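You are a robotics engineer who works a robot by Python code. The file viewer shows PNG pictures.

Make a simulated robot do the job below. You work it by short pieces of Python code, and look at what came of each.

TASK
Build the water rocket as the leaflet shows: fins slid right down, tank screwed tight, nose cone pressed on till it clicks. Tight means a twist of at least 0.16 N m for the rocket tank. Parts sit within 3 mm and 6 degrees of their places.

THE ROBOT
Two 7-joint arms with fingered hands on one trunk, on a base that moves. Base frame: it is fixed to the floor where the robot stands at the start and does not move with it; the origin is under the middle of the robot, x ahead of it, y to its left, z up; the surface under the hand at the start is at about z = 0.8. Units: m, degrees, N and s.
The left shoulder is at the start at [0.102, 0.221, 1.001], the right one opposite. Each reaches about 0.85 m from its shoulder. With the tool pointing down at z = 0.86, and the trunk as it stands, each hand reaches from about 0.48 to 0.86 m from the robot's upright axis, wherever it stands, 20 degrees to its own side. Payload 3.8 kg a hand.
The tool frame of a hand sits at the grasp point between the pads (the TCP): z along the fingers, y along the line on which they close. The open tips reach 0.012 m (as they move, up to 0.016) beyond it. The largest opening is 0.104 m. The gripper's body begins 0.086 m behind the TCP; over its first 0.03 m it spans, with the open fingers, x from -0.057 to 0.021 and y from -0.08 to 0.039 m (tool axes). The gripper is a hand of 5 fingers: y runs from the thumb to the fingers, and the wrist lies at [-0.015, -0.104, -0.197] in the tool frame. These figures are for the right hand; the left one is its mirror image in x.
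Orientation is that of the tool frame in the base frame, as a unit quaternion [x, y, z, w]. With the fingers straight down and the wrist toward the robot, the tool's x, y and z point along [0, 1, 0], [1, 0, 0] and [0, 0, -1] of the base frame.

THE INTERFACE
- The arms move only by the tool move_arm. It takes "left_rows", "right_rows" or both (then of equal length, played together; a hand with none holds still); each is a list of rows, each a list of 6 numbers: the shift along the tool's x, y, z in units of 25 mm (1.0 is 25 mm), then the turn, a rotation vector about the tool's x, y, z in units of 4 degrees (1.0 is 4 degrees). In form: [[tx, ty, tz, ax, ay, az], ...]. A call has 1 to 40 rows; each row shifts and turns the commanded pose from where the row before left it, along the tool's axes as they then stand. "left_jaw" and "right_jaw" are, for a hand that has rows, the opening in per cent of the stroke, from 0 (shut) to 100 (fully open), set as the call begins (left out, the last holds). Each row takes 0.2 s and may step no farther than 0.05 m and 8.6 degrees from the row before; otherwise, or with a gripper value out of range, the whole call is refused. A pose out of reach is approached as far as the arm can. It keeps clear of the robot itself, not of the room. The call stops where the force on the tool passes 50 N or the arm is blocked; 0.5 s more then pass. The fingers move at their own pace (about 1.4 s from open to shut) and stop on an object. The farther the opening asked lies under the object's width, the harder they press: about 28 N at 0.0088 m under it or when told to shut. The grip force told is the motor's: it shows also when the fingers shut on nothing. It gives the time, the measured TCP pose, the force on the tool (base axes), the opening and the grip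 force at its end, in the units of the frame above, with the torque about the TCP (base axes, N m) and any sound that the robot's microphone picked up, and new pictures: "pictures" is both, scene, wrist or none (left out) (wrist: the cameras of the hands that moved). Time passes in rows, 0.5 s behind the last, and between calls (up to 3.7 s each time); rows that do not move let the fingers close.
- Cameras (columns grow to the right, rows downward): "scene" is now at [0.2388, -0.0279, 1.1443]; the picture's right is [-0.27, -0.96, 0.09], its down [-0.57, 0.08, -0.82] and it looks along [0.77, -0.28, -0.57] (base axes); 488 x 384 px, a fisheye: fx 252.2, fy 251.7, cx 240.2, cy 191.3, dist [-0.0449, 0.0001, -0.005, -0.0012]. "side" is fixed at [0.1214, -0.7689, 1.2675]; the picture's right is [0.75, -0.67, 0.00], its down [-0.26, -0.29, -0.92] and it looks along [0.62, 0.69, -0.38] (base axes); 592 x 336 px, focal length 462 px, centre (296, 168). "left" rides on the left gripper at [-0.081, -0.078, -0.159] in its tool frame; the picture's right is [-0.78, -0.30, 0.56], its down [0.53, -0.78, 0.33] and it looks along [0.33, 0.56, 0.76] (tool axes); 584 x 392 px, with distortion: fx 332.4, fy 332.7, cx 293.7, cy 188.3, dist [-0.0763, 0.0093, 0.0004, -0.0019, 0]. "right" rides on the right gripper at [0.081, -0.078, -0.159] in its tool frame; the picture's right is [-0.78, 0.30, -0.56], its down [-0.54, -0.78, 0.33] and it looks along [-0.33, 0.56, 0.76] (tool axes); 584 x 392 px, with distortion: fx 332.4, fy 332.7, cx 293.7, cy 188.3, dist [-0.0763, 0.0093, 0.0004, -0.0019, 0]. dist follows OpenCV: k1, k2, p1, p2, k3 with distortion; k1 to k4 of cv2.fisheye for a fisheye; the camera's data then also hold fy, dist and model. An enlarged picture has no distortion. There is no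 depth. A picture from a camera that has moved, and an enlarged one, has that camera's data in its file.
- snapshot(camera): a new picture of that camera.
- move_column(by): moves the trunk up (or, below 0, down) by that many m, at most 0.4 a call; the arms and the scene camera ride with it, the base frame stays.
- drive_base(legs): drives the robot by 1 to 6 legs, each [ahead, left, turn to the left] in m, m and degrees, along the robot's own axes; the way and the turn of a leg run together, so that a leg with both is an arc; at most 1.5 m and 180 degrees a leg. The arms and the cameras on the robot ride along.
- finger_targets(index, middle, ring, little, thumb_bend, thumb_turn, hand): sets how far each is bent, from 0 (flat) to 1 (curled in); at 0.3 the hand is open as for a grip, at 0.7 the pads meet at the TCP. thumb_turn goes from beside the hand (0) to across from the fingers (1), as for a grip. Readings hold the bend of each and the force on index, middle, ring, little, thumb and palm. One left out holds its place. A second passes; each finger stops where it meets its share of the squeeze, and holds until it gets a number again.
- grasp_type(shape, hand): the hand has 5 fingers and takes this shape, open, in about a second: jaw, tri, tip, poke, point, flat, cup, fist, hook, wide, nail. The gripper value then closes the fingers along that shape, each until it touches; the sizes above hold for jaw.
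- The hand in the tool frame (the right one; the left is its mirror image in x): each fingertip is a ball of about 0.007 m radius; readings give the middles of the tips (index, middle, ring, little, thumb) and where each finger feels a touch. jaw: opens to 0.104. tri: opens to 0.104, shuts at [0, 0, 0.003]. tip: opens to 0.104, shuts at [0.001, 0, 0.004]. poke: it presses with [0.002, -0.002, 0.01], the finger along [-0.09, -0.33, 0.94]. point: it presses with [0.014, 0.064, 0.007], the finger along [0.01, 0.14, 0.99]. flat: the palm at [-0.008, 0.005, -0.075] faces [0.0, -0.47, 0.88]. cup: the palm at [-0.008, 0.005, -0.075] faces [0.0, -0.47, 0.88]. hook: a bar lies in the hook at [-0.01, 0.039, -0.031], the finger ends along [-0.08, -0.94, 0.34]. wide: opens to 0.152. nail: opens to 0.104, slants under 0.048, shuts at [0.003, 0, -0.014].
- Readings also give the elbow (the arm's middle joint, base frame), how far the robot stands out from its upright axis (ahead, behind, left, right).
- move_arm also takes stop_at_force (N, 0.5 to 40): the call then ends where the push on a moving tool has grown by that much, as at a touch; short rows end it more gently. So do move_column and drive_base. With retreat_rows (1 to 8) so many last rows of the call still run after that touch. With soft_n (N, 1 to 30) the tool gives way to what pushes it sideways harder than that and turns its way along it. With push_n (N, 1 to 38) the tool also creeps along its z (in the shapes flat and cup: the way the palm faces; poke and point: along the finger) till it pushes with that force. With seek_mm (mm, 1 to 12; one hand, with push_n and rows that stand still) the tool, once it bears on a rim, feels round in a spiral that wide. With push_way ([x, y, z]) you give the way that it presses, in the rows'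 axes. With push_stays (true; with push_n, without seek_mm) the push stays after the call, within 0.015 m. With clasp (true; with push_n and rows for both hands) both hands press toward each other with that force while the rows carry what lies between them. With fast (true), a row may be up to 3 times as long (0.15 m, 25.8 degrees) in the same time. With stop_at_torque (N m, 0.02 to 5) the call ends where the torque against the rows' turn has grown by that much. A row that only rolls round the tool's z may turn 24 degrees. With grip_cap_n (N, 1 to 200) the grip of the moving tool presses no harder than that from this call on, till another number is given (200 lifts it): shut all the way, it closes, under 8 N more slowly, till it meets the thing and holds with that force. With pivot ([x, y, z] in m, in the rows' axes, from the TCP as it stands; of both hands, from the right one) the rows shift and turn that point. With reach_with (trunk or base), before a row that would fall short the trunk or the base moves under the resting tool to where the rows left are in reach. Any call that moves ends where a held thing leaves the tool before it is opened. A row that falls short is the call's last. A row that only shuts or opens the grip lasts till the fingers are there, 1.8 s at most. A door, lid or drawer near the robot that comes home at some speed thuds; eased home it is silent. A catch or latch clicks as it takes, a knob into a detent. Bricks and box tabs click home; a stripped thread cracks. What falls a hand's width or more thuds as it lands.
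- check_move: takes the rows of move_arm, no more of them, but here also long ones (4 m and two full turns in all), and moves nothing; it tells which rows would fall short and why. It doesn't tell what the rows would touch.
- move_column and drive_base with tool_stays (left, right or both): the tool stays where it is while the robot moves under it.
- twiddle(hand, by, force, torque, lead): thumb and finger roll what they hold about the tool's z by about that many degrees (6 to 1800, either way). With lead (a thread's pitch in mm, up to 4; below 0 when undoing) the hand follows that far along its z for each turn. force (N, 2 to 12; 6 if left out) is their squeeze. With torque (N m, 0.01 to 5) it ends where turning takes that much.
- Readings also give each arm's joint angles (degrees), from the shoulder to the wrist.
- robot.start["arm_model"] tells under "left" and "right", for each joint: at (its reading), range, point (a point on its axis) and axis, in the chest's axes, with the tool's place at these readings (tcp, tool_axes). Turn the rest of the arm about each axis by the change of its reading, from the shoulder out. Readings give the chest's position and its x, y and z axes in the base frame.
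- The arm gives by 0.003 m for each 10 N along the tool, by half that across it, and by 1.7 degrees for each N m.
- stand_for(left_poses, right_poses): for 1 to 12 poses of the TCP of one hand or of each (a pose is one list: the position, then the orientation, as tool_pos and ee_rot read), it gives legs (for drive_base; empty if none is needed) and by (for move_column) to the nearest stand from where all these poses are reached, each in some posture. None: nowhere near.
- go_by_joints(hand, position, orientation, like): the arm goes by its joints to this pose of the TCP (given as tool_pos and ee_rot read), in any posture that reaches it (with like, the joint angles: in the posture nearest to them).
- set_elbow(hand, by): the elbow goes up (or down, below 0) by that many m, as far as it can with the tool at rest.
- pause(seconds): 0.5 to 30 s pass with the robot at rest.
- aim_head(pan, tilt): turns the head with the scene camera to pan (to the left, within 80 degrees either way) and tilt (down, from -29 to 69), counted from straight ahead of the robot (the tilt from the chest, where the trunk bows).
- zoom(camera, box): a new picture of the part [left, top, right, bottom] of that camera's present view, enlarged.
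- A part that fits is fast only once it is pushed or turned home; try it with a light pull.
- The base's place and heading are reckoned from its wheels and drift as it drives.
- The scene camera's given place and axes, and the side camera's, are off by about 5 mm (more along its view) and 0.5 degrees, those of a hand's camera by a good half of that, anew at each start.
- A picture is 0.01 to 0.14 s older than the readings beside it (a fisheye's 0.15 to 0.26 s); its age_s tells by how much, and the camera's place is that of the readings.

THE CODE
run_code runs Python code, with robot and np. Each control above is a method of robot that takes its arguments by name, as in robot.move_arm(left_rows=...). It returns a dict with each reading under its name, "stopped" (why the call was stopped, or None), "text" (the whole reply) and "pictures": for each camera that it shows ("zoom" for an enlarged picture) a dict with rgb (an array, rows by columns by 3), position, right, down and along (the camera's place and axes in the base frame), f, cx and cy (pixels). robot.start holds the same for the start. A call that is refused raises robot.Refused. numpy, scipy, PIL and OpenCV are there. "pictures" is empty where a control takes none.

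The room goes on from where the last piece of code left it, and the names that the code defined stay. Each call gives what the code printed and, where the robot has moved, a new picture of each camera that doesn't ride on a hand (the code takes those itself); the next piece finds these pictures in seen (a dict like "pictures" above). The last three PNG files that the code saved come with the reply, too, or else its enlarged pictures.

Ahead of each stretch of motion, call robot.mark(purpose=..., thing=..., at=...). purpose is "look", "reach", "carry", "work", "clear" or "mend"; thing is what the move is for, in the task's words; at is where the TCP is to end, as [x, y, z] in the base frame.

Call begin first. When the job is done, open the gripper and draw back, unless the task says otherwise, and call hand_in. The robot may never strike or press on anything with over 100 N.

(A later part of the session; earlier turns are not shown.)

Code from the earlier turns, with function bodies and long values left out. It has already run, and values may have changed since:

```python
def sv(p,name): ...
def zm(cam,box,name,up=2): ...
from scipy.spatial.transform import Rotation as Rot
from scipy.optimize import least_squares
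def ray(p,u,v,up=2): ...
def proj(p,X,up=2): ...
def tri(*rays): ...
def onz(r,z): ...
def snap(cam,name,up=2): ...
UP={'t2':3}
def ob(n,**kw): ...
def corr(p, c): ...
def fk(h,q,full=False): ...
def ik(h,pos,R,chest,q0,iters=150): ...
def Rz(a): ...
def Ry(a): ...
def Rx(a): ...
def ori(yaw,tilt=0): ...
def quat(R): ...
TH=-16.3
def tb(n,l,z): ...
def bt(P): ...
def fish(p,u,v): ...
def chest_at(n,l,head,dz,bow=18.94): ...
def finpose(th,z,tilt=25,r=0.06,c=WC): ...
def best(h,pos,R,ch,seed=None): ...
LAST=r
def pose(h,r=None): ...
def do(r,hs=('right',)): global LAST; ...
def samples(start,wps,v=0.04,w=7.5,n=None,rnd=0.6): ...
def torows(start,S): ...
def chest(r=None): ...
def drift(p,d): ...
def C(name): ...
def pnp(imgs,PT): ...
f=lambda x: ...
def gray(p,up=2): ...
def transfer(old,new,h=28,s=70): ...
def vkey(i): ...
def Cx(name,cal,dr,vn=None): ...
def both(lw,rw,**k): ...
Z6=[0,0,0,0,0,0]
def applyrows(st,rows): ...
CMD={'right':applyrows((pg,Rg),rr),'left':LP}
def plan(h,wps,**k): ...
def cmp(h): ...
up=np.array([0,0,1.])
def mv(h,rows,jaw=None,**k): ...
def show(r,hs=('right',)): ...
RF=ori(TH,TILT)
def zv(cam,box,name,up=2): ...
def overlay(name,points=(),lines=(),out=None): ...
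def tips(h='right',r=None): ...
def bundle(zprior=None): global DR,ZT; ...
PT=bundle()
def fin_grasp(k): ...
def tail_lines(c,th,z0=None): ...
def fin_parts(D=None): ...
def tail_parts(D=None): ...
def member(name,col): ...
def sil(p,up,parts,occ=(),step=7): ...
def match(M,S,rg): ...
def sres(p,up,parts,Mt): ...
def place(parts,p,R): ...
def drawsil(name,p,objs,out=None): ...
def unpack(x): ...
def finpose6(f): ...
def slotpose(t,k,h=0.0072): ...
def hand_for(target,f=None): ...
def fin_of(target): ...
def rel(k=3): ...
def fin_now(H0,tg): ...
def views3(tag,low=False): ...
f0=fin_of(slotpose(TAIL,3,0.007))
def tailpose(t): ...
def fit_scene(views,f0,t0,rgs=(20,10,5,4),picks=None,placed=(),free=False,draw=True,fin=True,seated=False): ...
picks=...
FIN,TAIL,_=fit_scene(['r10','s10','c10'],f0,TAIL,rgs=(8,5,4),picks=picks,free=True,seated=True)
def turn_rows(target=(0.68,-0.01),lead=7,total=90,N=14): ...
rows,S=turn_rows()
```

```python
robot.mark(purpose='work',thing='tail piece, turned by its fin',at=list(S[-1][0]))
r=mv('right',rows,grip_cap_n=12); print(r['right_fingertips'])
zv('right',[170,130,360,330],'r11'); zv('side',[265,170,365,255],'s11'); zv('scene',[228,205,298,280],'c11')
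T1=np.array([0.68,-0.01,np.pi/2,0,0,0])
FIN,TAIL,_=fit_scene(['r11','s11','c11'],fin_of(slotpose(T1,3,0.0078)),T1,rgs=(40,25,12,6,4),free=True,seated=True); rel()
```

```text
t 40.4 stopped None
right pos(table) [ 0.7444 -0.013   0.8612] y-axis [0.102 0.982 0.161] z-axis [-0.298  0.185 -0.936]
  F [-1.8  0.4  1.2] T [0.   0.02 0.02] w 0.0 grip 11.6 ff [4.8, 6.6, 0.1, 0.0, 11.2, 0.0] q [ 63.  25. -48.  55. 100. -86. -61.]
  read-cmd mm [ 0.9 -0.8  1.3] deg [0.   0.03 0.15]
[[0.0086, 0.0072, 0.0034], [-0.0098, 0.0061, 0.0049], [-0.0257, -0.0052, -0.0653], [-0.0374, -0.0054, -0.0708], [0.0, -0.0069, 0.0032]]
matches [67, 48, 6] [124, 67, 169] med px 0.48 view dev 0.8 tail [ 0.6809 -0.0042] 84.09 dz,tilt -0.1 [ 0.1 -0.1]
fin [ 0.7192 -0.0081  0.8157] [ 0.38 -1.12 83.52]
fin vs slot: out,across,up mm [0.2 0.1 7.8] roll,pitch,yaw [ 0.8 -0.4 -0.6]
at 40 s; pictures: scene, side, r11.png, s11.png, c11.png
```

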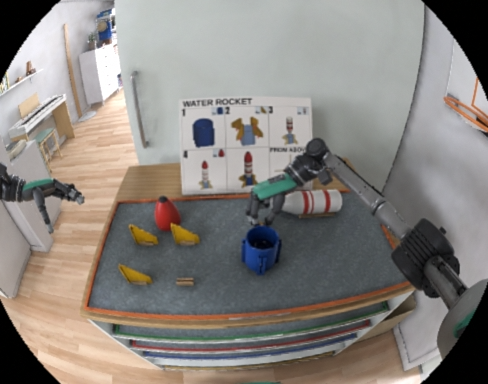

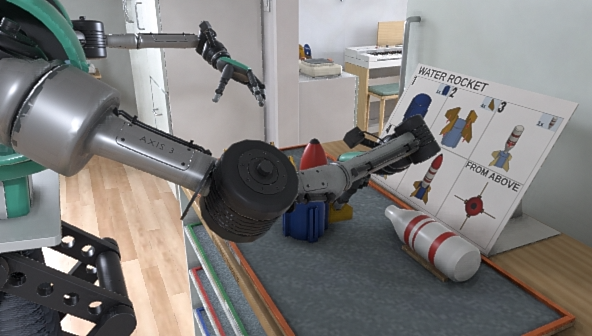

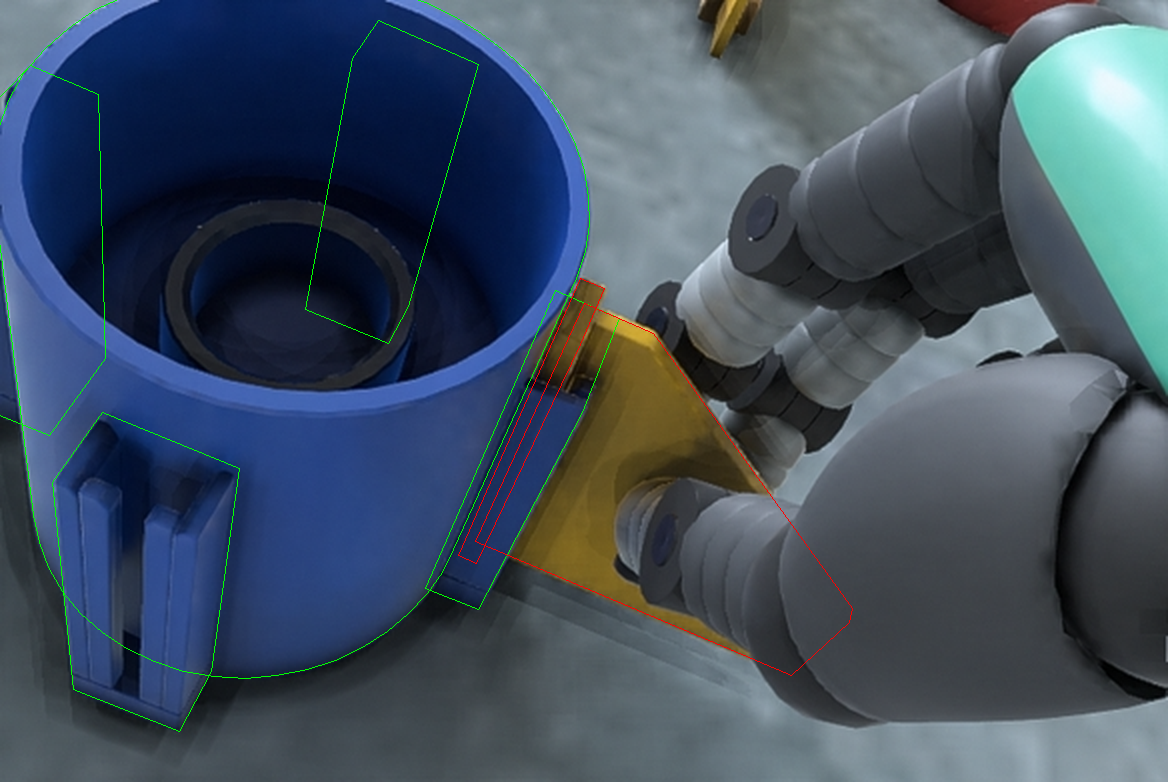

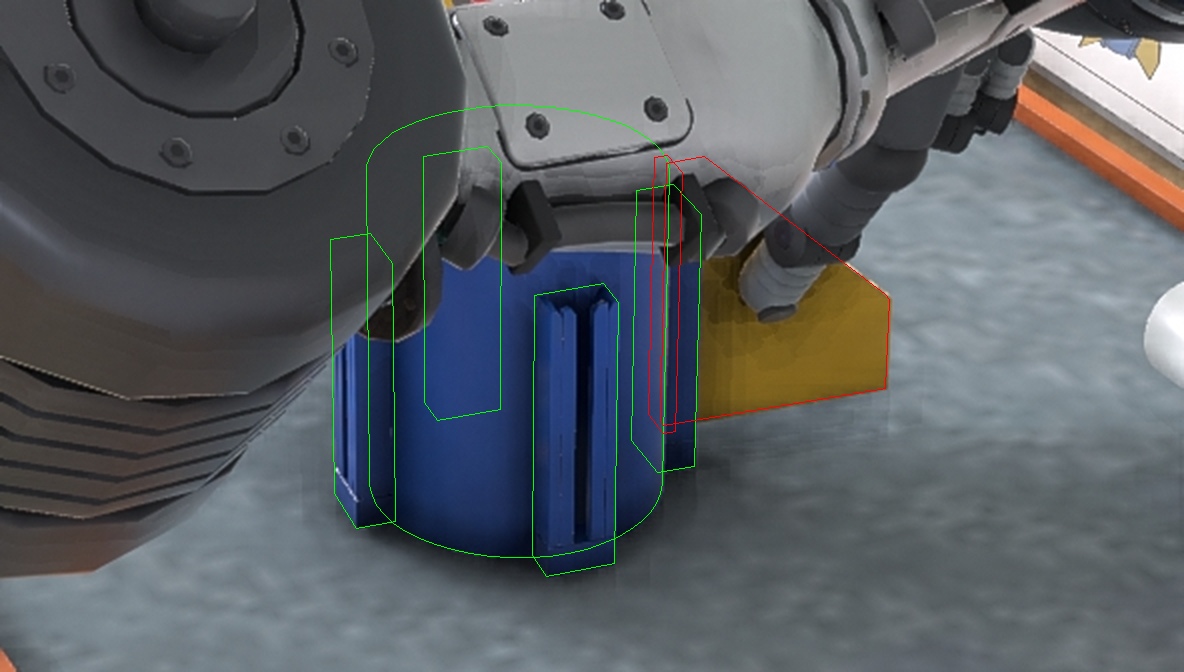

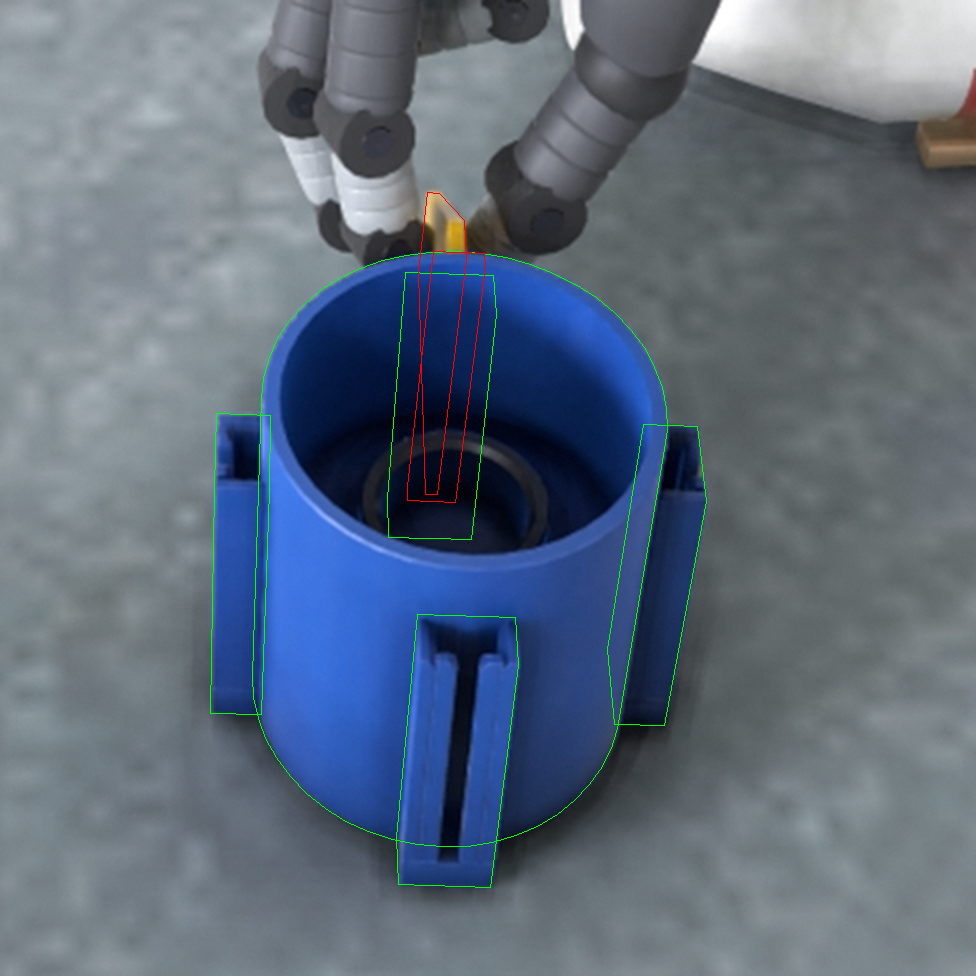

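```python
def wrap_tail(t): t=t.copy(); t[2]-=np.pi/2; t[3:]=0; return t
TAIL=wrap_tail(TAIL)
p0,R0=CMD['right']; g=fin_grasp('D')
robot.mark(purpose='reach',thing='fin',at=list(g))
rows=[Z6]+plan('right',[(p0+0.055*up,R0,0.02),(tb(0.74,0.13,0.925),ori(TH+12,25)),(g+0.045*up,RF,0.03)])
print(robot.check_move(right_rows=rows)['text'].split('\n')[0])
r=mv('right',rows,jaw=28); print(r['right_fingertips'])
zv('right',[215,190,345,320],'r12'); zv('left',[370,90,520,210],'l12'); zv('side',[265,170,365,255],'s12')
for n in ('r12','l12'): overlay(n,[PT[k] for k in PT if k[0]=='D']+tips())
```

```text
every row is in reach
t 45.4 stopped None
right pos(table) [0.7455 0.1773 0.8962] y-axis [ 1.     0.002 -0.003] z-axis [-0.004  0.422 -0.907]
  F [ 0.3 -0.  -0.1] T [-0.01  0.01 -0.02] w 0.0272 grip 0.2 ff [0.0, 0.0, 0.1, 0.0, 0.0, 0.0] q [ 58.  17. -63.  95.  29. -69.  75.]
  read-cmd mm [1.3 0.9 0.2] deg [-0.03  0.17  0.1 ]
[[0.0092, 0.0219, 0.0039], [-0.0083, 0.0231, 0.0047], [-0.0251, -0.0068, -0.0561], [-0.0361, -0.0097, -0.0621], [-0.0007, -0.0226, 0.0038]]
at 45 s; pictures: scene, side, s12.png, r12.png, l12.png
```

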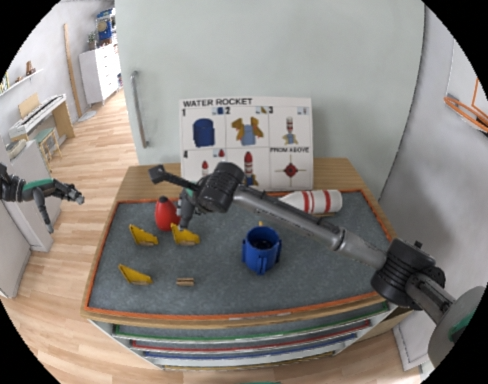

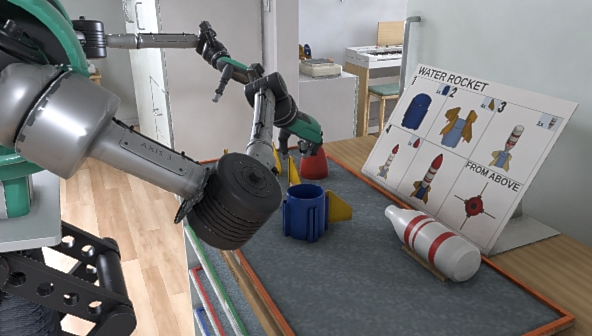

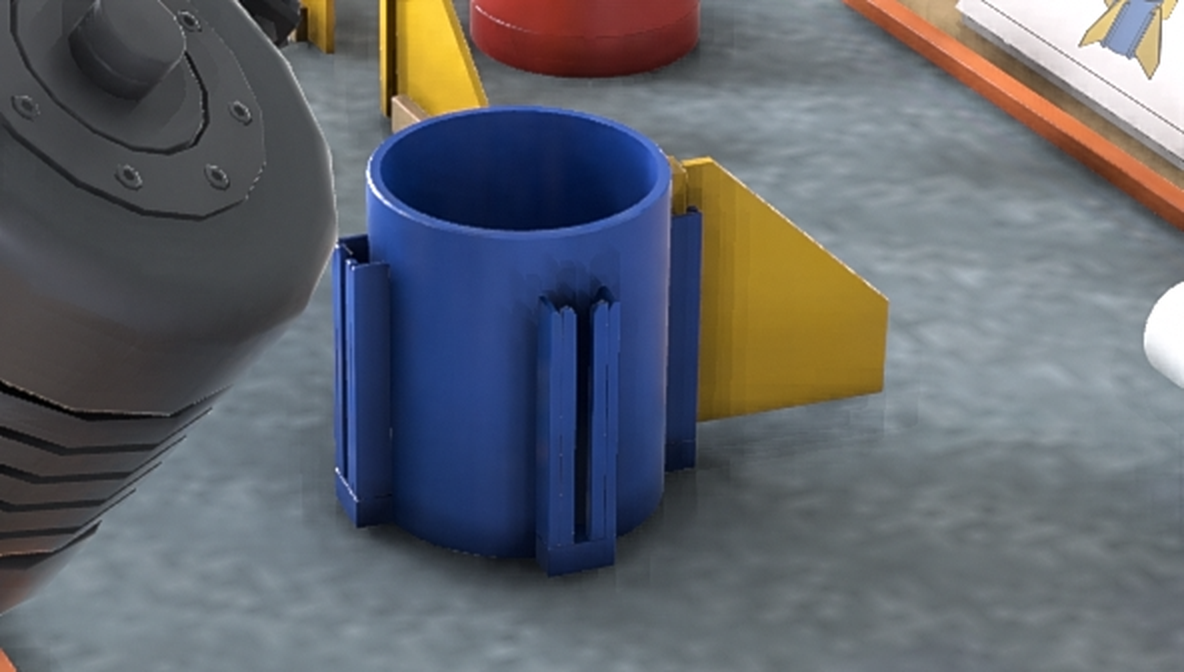

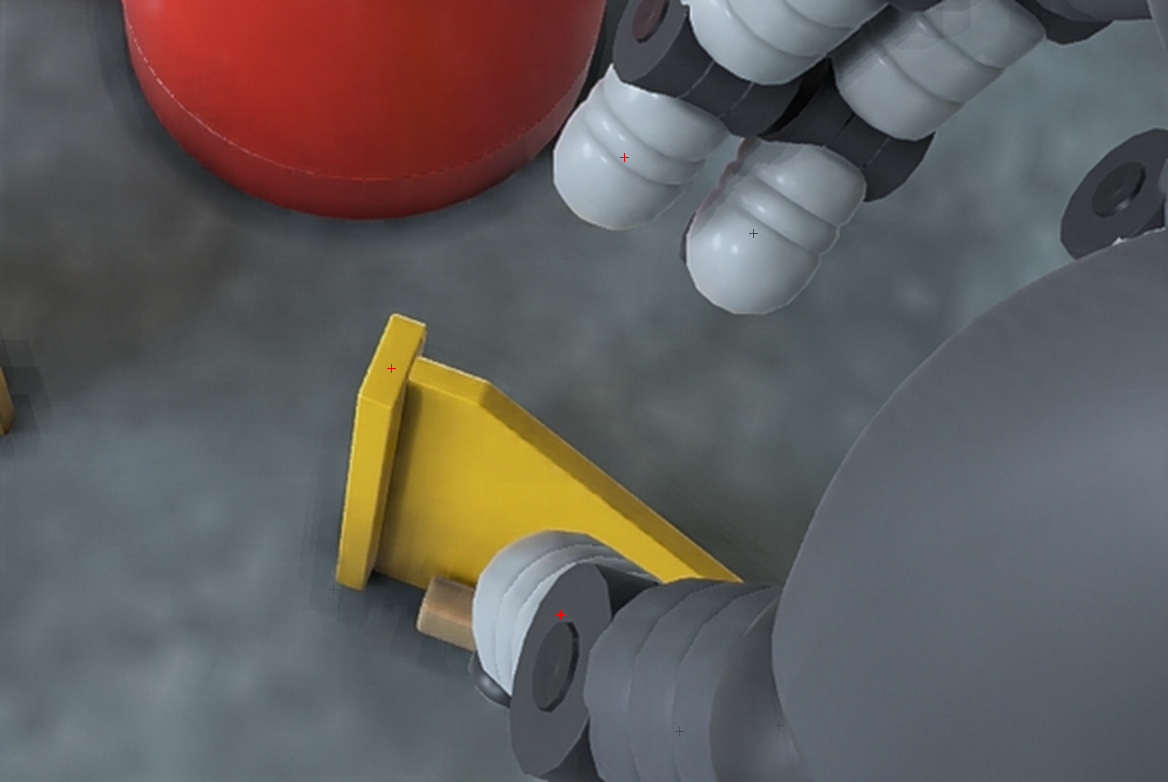

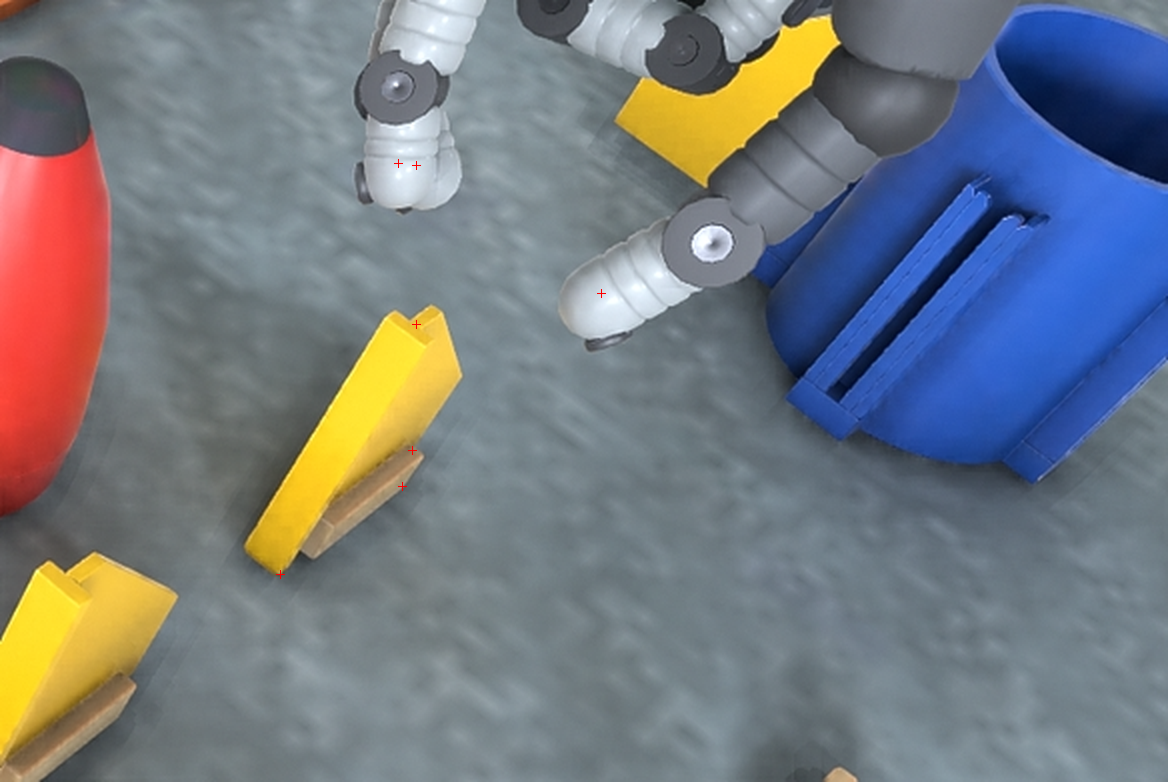

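```python
def pick_fin(g):
    robot.mark(purpose='reach',thing='fin',at=list(g))
    mv('right',plan('right',[(g,RF,0.015)]))
    r=mv('right',[Z6,Z6,Z6],jaw=0,grip_cap_n=12); print(r['right_fingertips'])
def carry_fin(f_rack,via,inhand=(0,0,0)):
    global FIN
    FIN=f_rack.copy(); FIN[3:]=np.radians(inhand); 
    pf0,Rf0=finpose6(f_rack); p0=CMD['right'][0]; dR=finpose6(FIN)[1]@Rf0.T; FIN[:3]=bt(p0+dR@(pf0-p0))
    p,R=slotpose(TAIL,3,0.0755); tg=(p+R@np.array([0.0035,0,0]),R); H=hand_for(tg)
    robot.mark(purpose='carry',thing='fin',at=list(H[0]))
    hi=H[0]+R@np.array([0.005,0,0.035])
    r=mv('right',plan('right',[(p0+0.03*up,RF,0.015)]+[(v,RF) for v in via]+[(hi,H[1]),(H[0],H[1],0.015)])+[Z6]); print(r['right_fingertips'])
    return tg
def rack(k): a=bt(PT[k+'_top']); return np.array([a[0],a[1],ZT,0,0,0])
pick_fin(g+tb(0.0005,-0.0012,0))
tg=carry_fin(rack('D'),[tb(0.73,0.11,0.96)])
V=views3('13')
FIN,TAIL,_=fit_scene(V,fin_of(tg),TAIL,rgs=(50,35,20,10,5,4),placed=(0,)); rel()
```

```text
t 46.9 stopped None
right pos(table) [0.7445 0.1757 0.85  ] y-axis [ 1.     0.005 -0.004] z-axis [-0.005  0.421 -0.907]
  F [-0.  -0.2  0.4] T [ 0.02 -0.02 -0.02] w 0.0272 grip 0.2 ff [0.1, 0.0, 0.1, 0.0, 0.0, 0.1] q [ 55.  17. -64.  92.  25. -63.  75.]
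  read-cmd mm [-0.2  0.6 -1. ] deg [-0.11  0.21  0.27]
t 49.0 stopped None
right pos(table) [0.7444 0.1755 0.8503] y-axis [ 1.     0.005 -0.004] z-axis [-0.005  0.421 -0.907]
  F [-0.9  0.   0.2] T [-0.02 -0.04  0.  ] w 0.0002 grip 11.3 ff [5.9, 5.7, 0.0, 0.0, 11.2, 0.0] q [ 55.  17. -64.  92.  25. -63.  75.]
  read-cmd mm [-0.4  0.3 -0.7] deg [-0.11  0.21  0.27]
[[0.0096, 0.0067, 0.004], [-0.01, 0.007, 0.004], [-0.0254, -0.0062, -0.063], [-0.036, -0.0079, -0.0674], [0.0002, -0.0056, 0.0035]]
t 52.2 stopped None
right pos(table) [ 0.6743 -0.0743  0.9263] y-axis [ 0.995 -0.1   -0.006] z-axis [ 0.037  0.423 -0.905]
  F [-0.3 -0.3 -0.4] T [-0.02 -0.01  0.  ] w 0.0002 grip 12.4 ff [6.5, 5.7, 0.0, 0.0, 12.1, 0.1] q [ 40.  68. -43. 129.  47. -58.  73.]
  read-cmd mm [-0.4 -1.3 -0.2] deg [0.18 0.31 0.15]
[[0.0092, 0.0062, 0.0035], [-0.0101, 0.0056, 0.0037], [-0.0254, -0.0039, -0.0648], [-0.0375, -0.0047, -0.0706], [0.0002, -0.0056, 0.0035]]
matches [113, 103, 173] [107, 45, 86] med px 0.51 view dev 1.5 tail [ 0.6816 -0.0031] -5.57 dz,tilt 0.0 [0. 0.]
fin [ 0.6735 -0.0454  0.887 ] [ 1.14  2.86 -3.77]
fin vs slot: out,across,up mm [ 4.4 -4.  79. ] roll,pitch,yaw [-2.9  1.   1.8]
at 52 s; pictures: scene, side, r13.png, s13.png, c13.png
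```

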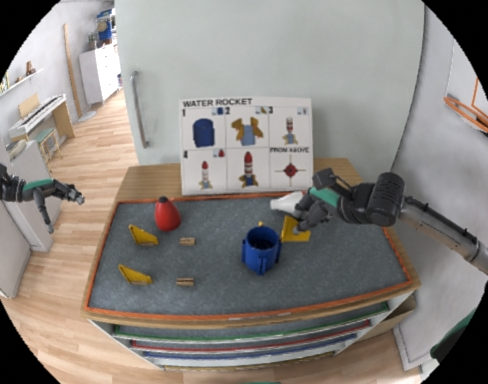

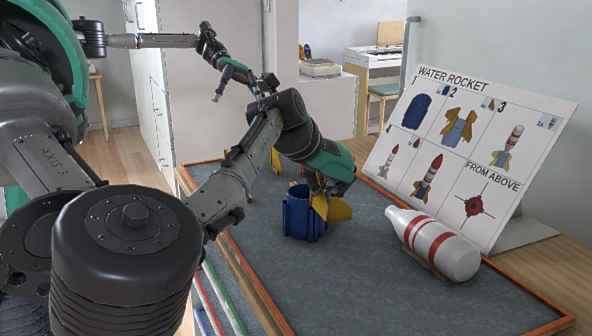

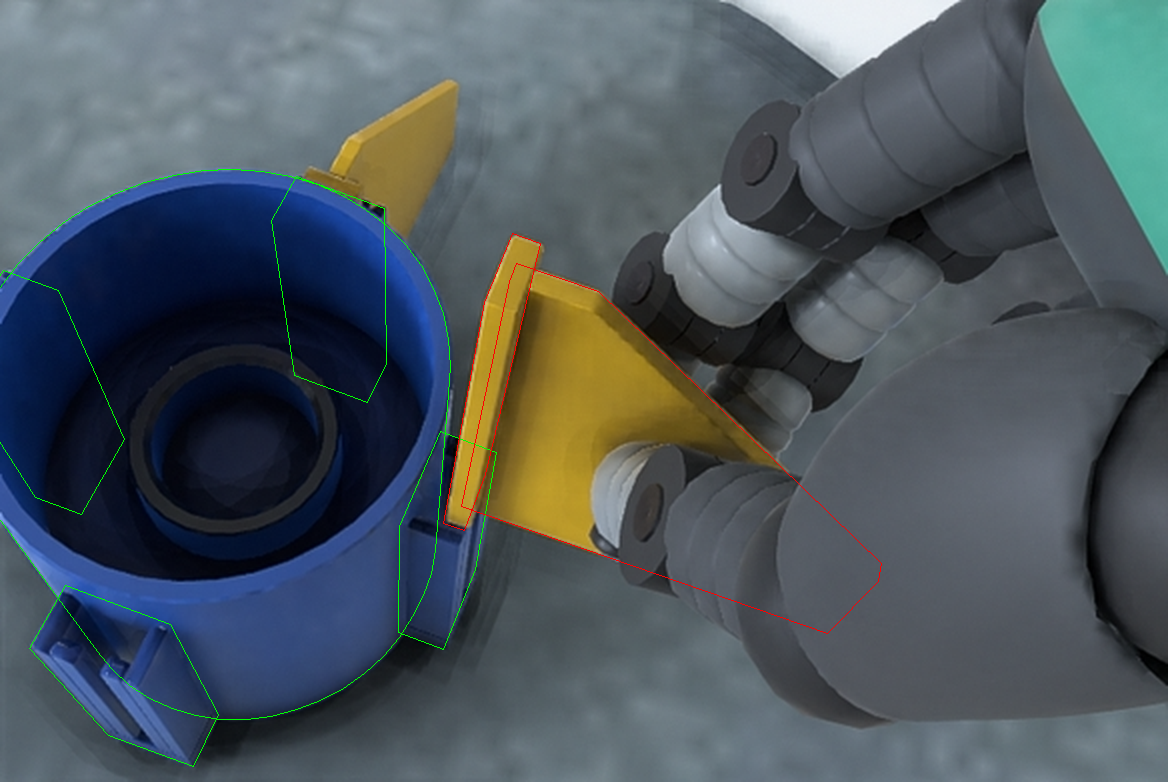

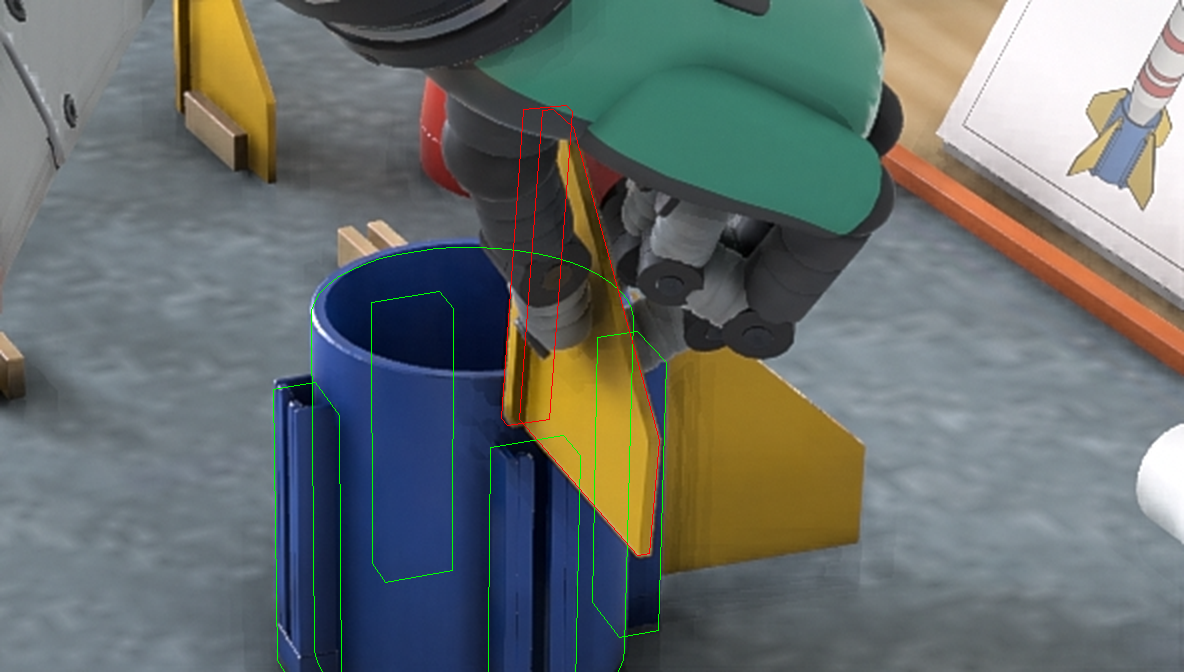

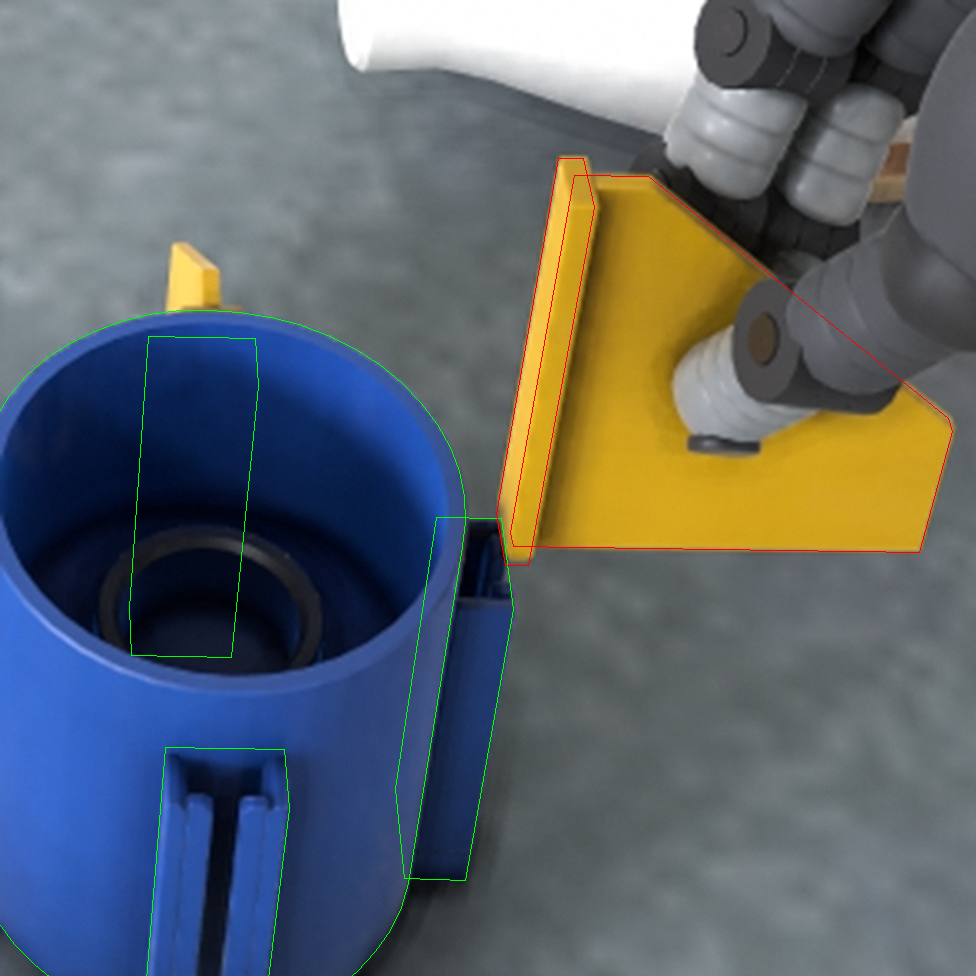

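```python
FIN,TAIL,_=fit_scene(V,FIN,TAIL,rgs=(16,12,8,5,4),placed=(0,)); rel()
```

```text
matches [113, 103, 172] [107, 43, 86] med px 0.51 view dev 1.5 tail [ 0.6816 -0.0031] -5.59 dz,tilt 0.0 [0. 0.]
fin [ 0.6734 -0.0454  0.887 ] [ 1.14  2.85 -3.75]
fin vs slot: out,across,up mm [ 4.4 -4.  79. ] roll,pitch,yaw [-2.9  1.   1.8]
at 52 s; pictures: r13.png, s13.png, c13.png
```

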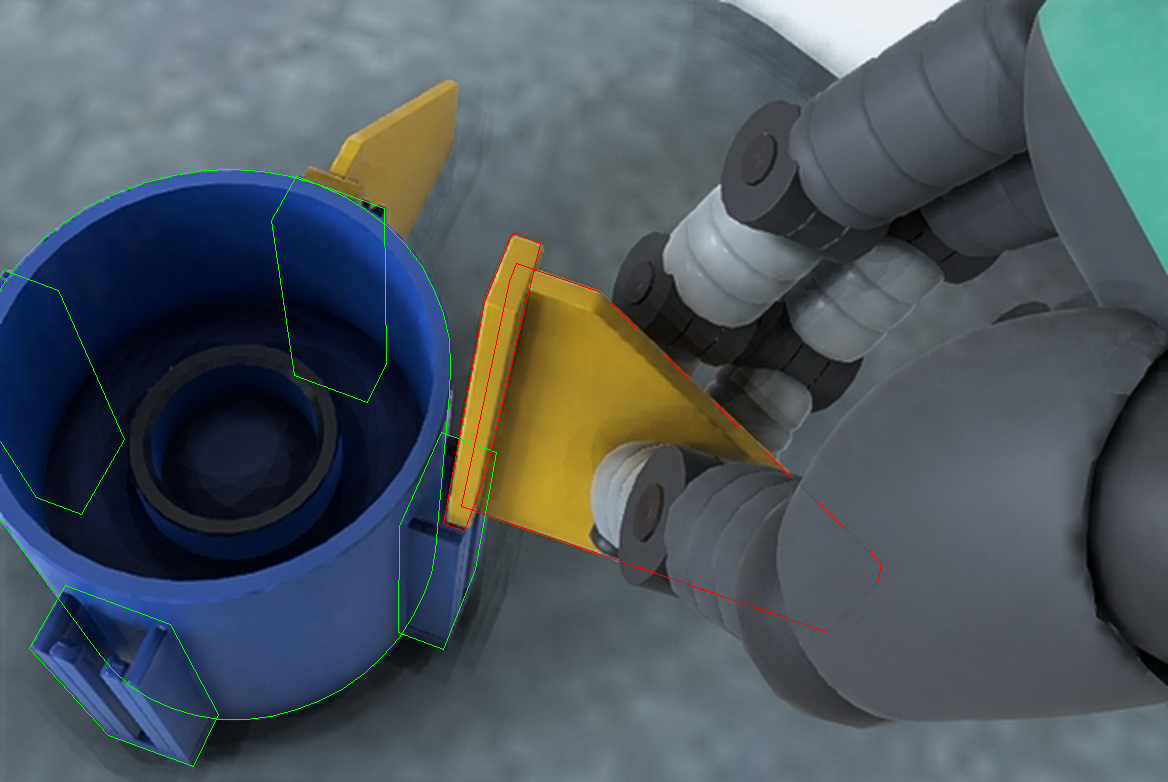

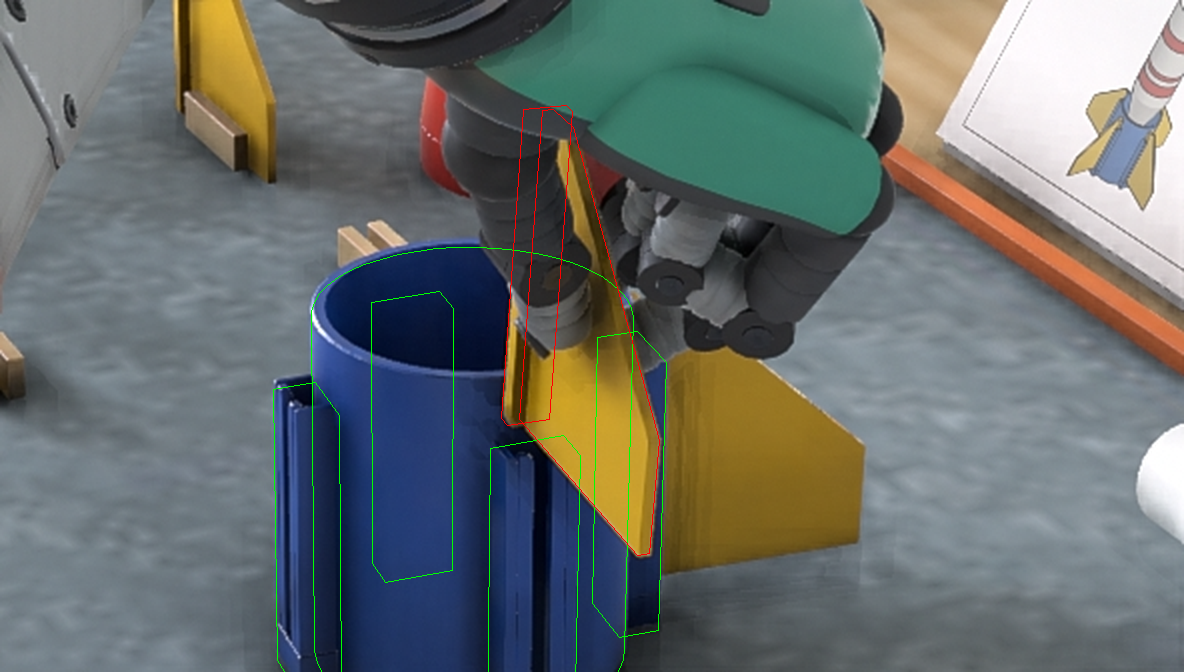

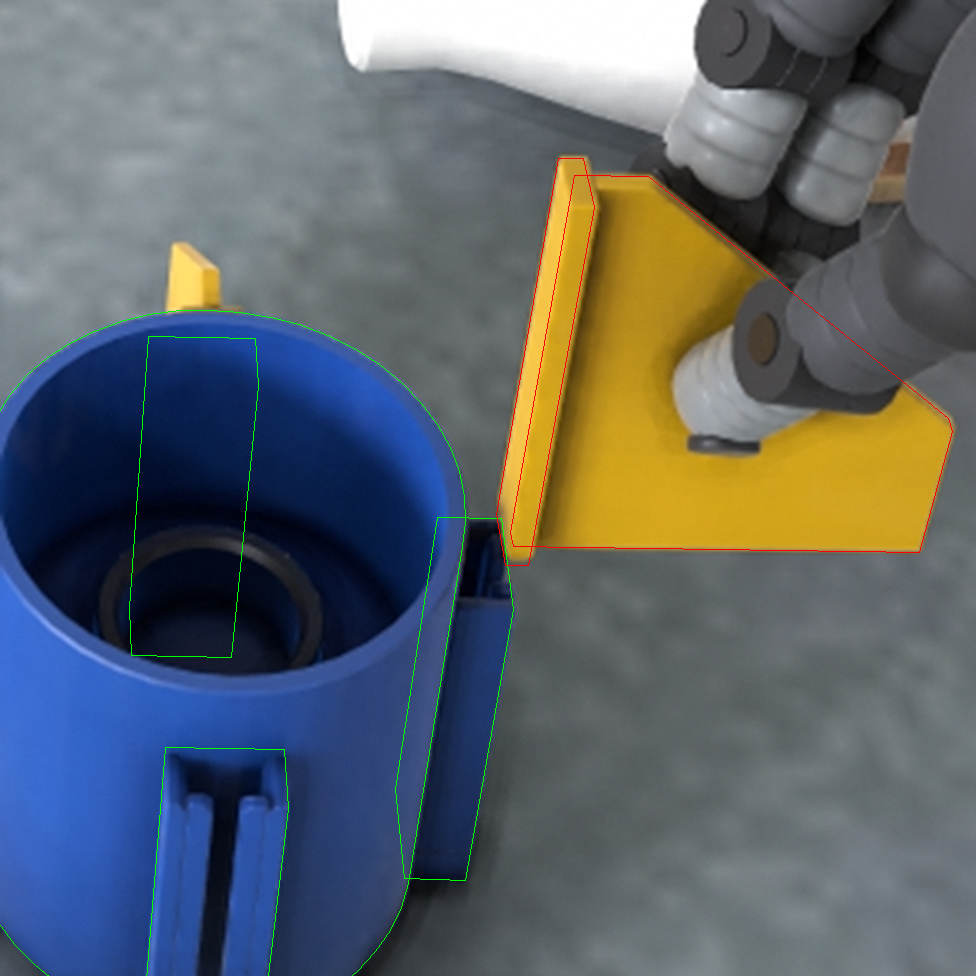

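```python
def align(tag,placed,h=0.073):
    global FIN,TAIL
    tg=slotpose(TAIL,3,h); H=hand_for(tg)
    r=mv('right',plan('right',[(H[0],H[1],0.004)],w=5)+[Z6])
    FIN,TAIL,_=fit_scene(views3(tag),fin_of(tg),TAIL,rgs=(24,14,8,5,4),placed=placed); rel()
align('14',(0,))
```

```text
t 53.5 stopped None
right pos(table) [ 0.6773 -0.0673  0.9201] y-axis [ 0.989 -0.137  0.053] z-axis [ 0.104  0.399 -0.911]
  F [-0.7 -0.2  0.3] T [-0.02  0.01  0.03] w 0.0002 grip 11.9 ff [6.4, 5.8, 0.1, 0.0, 12.2, 0.0] q [ 38.  66. -44. 131.  38. -60.  78.]
  read-cmd mm [ 1.   0.9 -0.9] deg [ 0.1  -0.13 -0.16]
matches [110, 72, 158] [96, 60, 84] med px 0.47 view dev 1.1 tail [ 0.6816 -0.0033] -5.61 dz,tilt 0.0 [0. 0.]
fin [ 0.6796 -0.0412  0.8783] [-0.14 -0.19 -5.96]
fin vs slot: out,across,up mm [-0.5  1.6 70.3] roll,pitch,yaw [ 0.2 -0.1 -0.4]
at 54 s; pictures: scene, side, r14.png, s14.png, c14.png
```

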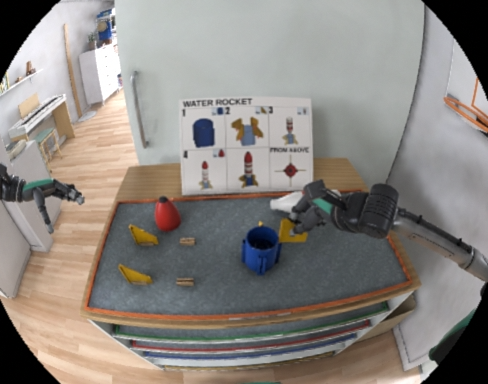

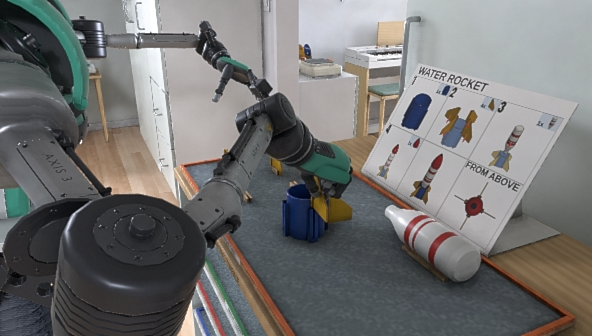

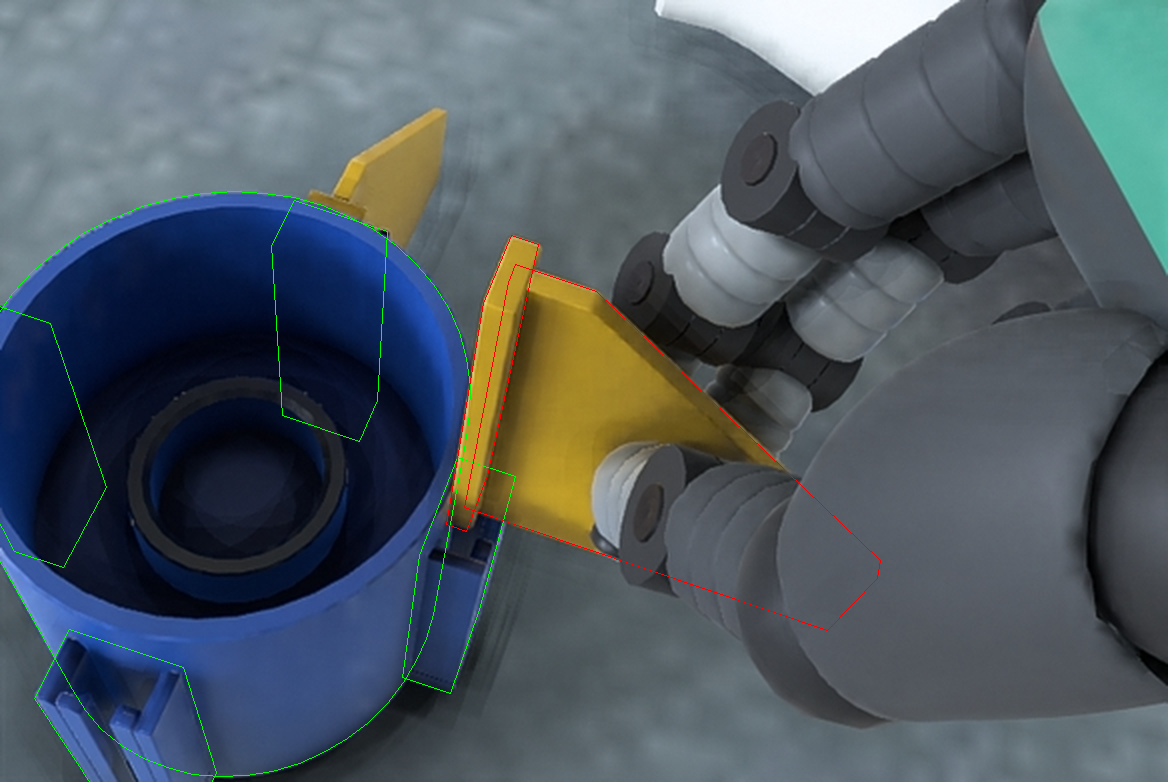

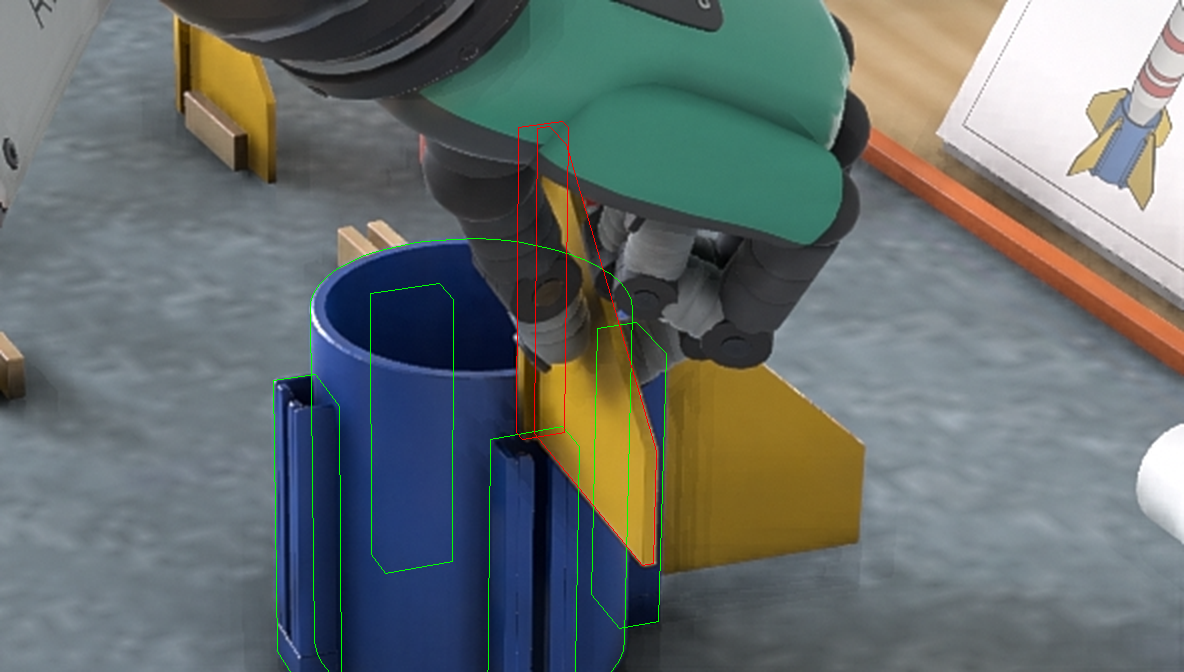

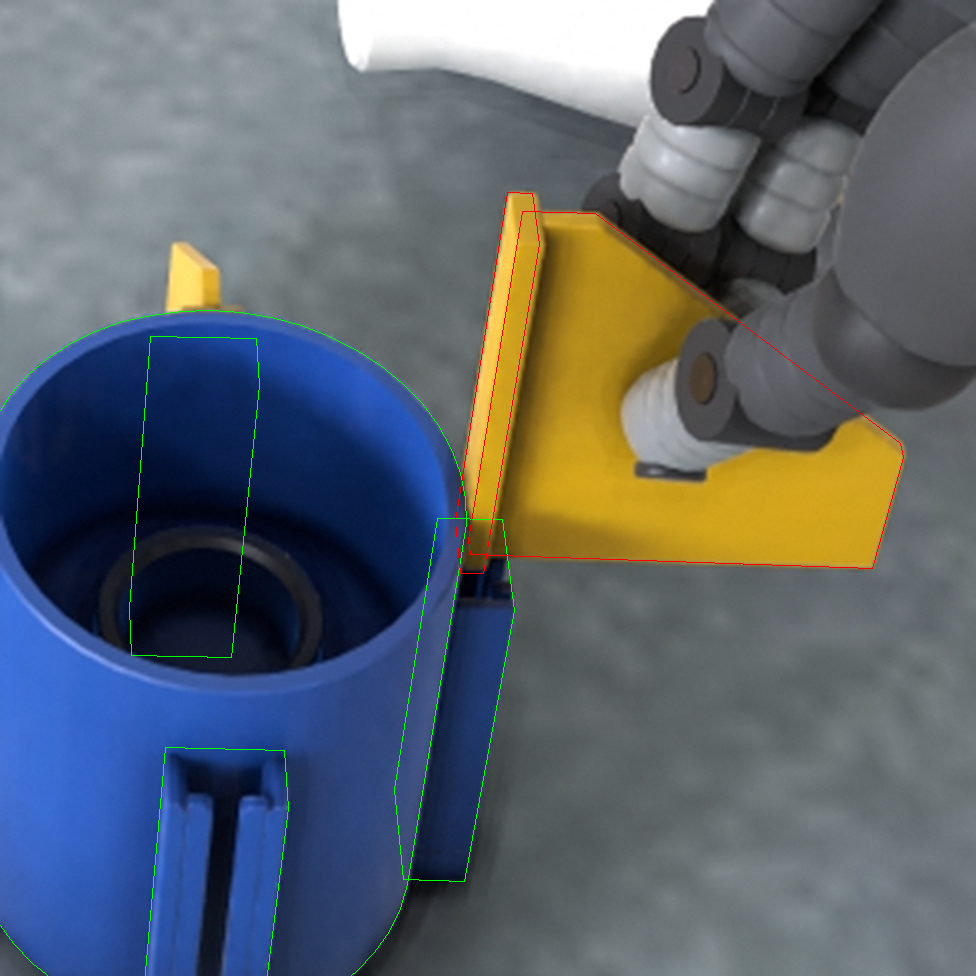

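```python
def insert(tag,placed,bias=0.0):
    global FIN,TAIL
    ps,Rs=slotpose(TAIL,3,0); h=(Rs.T@(finpose6(FIN)[0]-ps))[2]
    tg=slotpose(TAIL,3,h); tg=(tg[0]+tg[1]@np.array([0,bias,0]),tg[1]); H=hand_for(tg); D=h-0.0078+0.001
    robot.mark(purpose='work',thing='fin',at=list(H[0]-D*up))
    d=np.r_[0,0.0025,0.0055,0.009,np.linspace(0.014,D-0.006,10),D-0.003,D-0.001,D]
    r=mv('right',torows(CMD['right'],[(H[0]-a*up,H[1]) for a in d]),stop_at_force=3); print(r['right_fingertips'])
    FIN,TAIL,_=fit_scene(views3(tag,True),fin_now(H,tg),TAIL,rgs=(24,14,8,5,4),placed=placed,free=True,seated=True); rel()
insert('15',(0,),bias=0.0005)
```

```text
t 57.2 stopped None
right pos(table) [ 0.6767 -0.0681  0.8571] y-axis [ 0.99  -0.129  0.053] z-axis [ 0.101  0.401 -0.91 ]
  F [-0.9 -0.8  0.3] T [ 0.02 -0.01 -0.03] w 0.0002 grip 12.0 ff [6.1, 6.3, 0.1, 0.0, 12.7, 0.1] q [ 32.  64. -47. 126.  30. -52.  79.]
  read-cmd mm [ 1.3  0.5 -0.4] deg [ 0.02 -0.34 -0.03]
[[0.0077, 0.0057, 0.0037], [-0.0086, 0.0063, 0.0043], [-0.0254, -0.0039, -0.0648], [-0.0375, -0.0047, -0.0706], [-0.001, -0.0069, 0.0033]]
matches [53, 44, 90] [113, 50, 131] med px 0.42 view dev 1.1 tail [ 0.682  -0.0028] -4.4 dz,tilt 0.7 [ 0.3 -0. ]
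fin [ 0.6796 -0.0417  0.8162] [ 0.11 -0.18 -5.68]
fin vs slot: out,across,up mm [0.5 0.6 7.7] roll,pitch,yaw [ 0.2 -0.1 -1.3]
at 57 s; pictures: scene, side, r15.png, s15.png, c15.png
```

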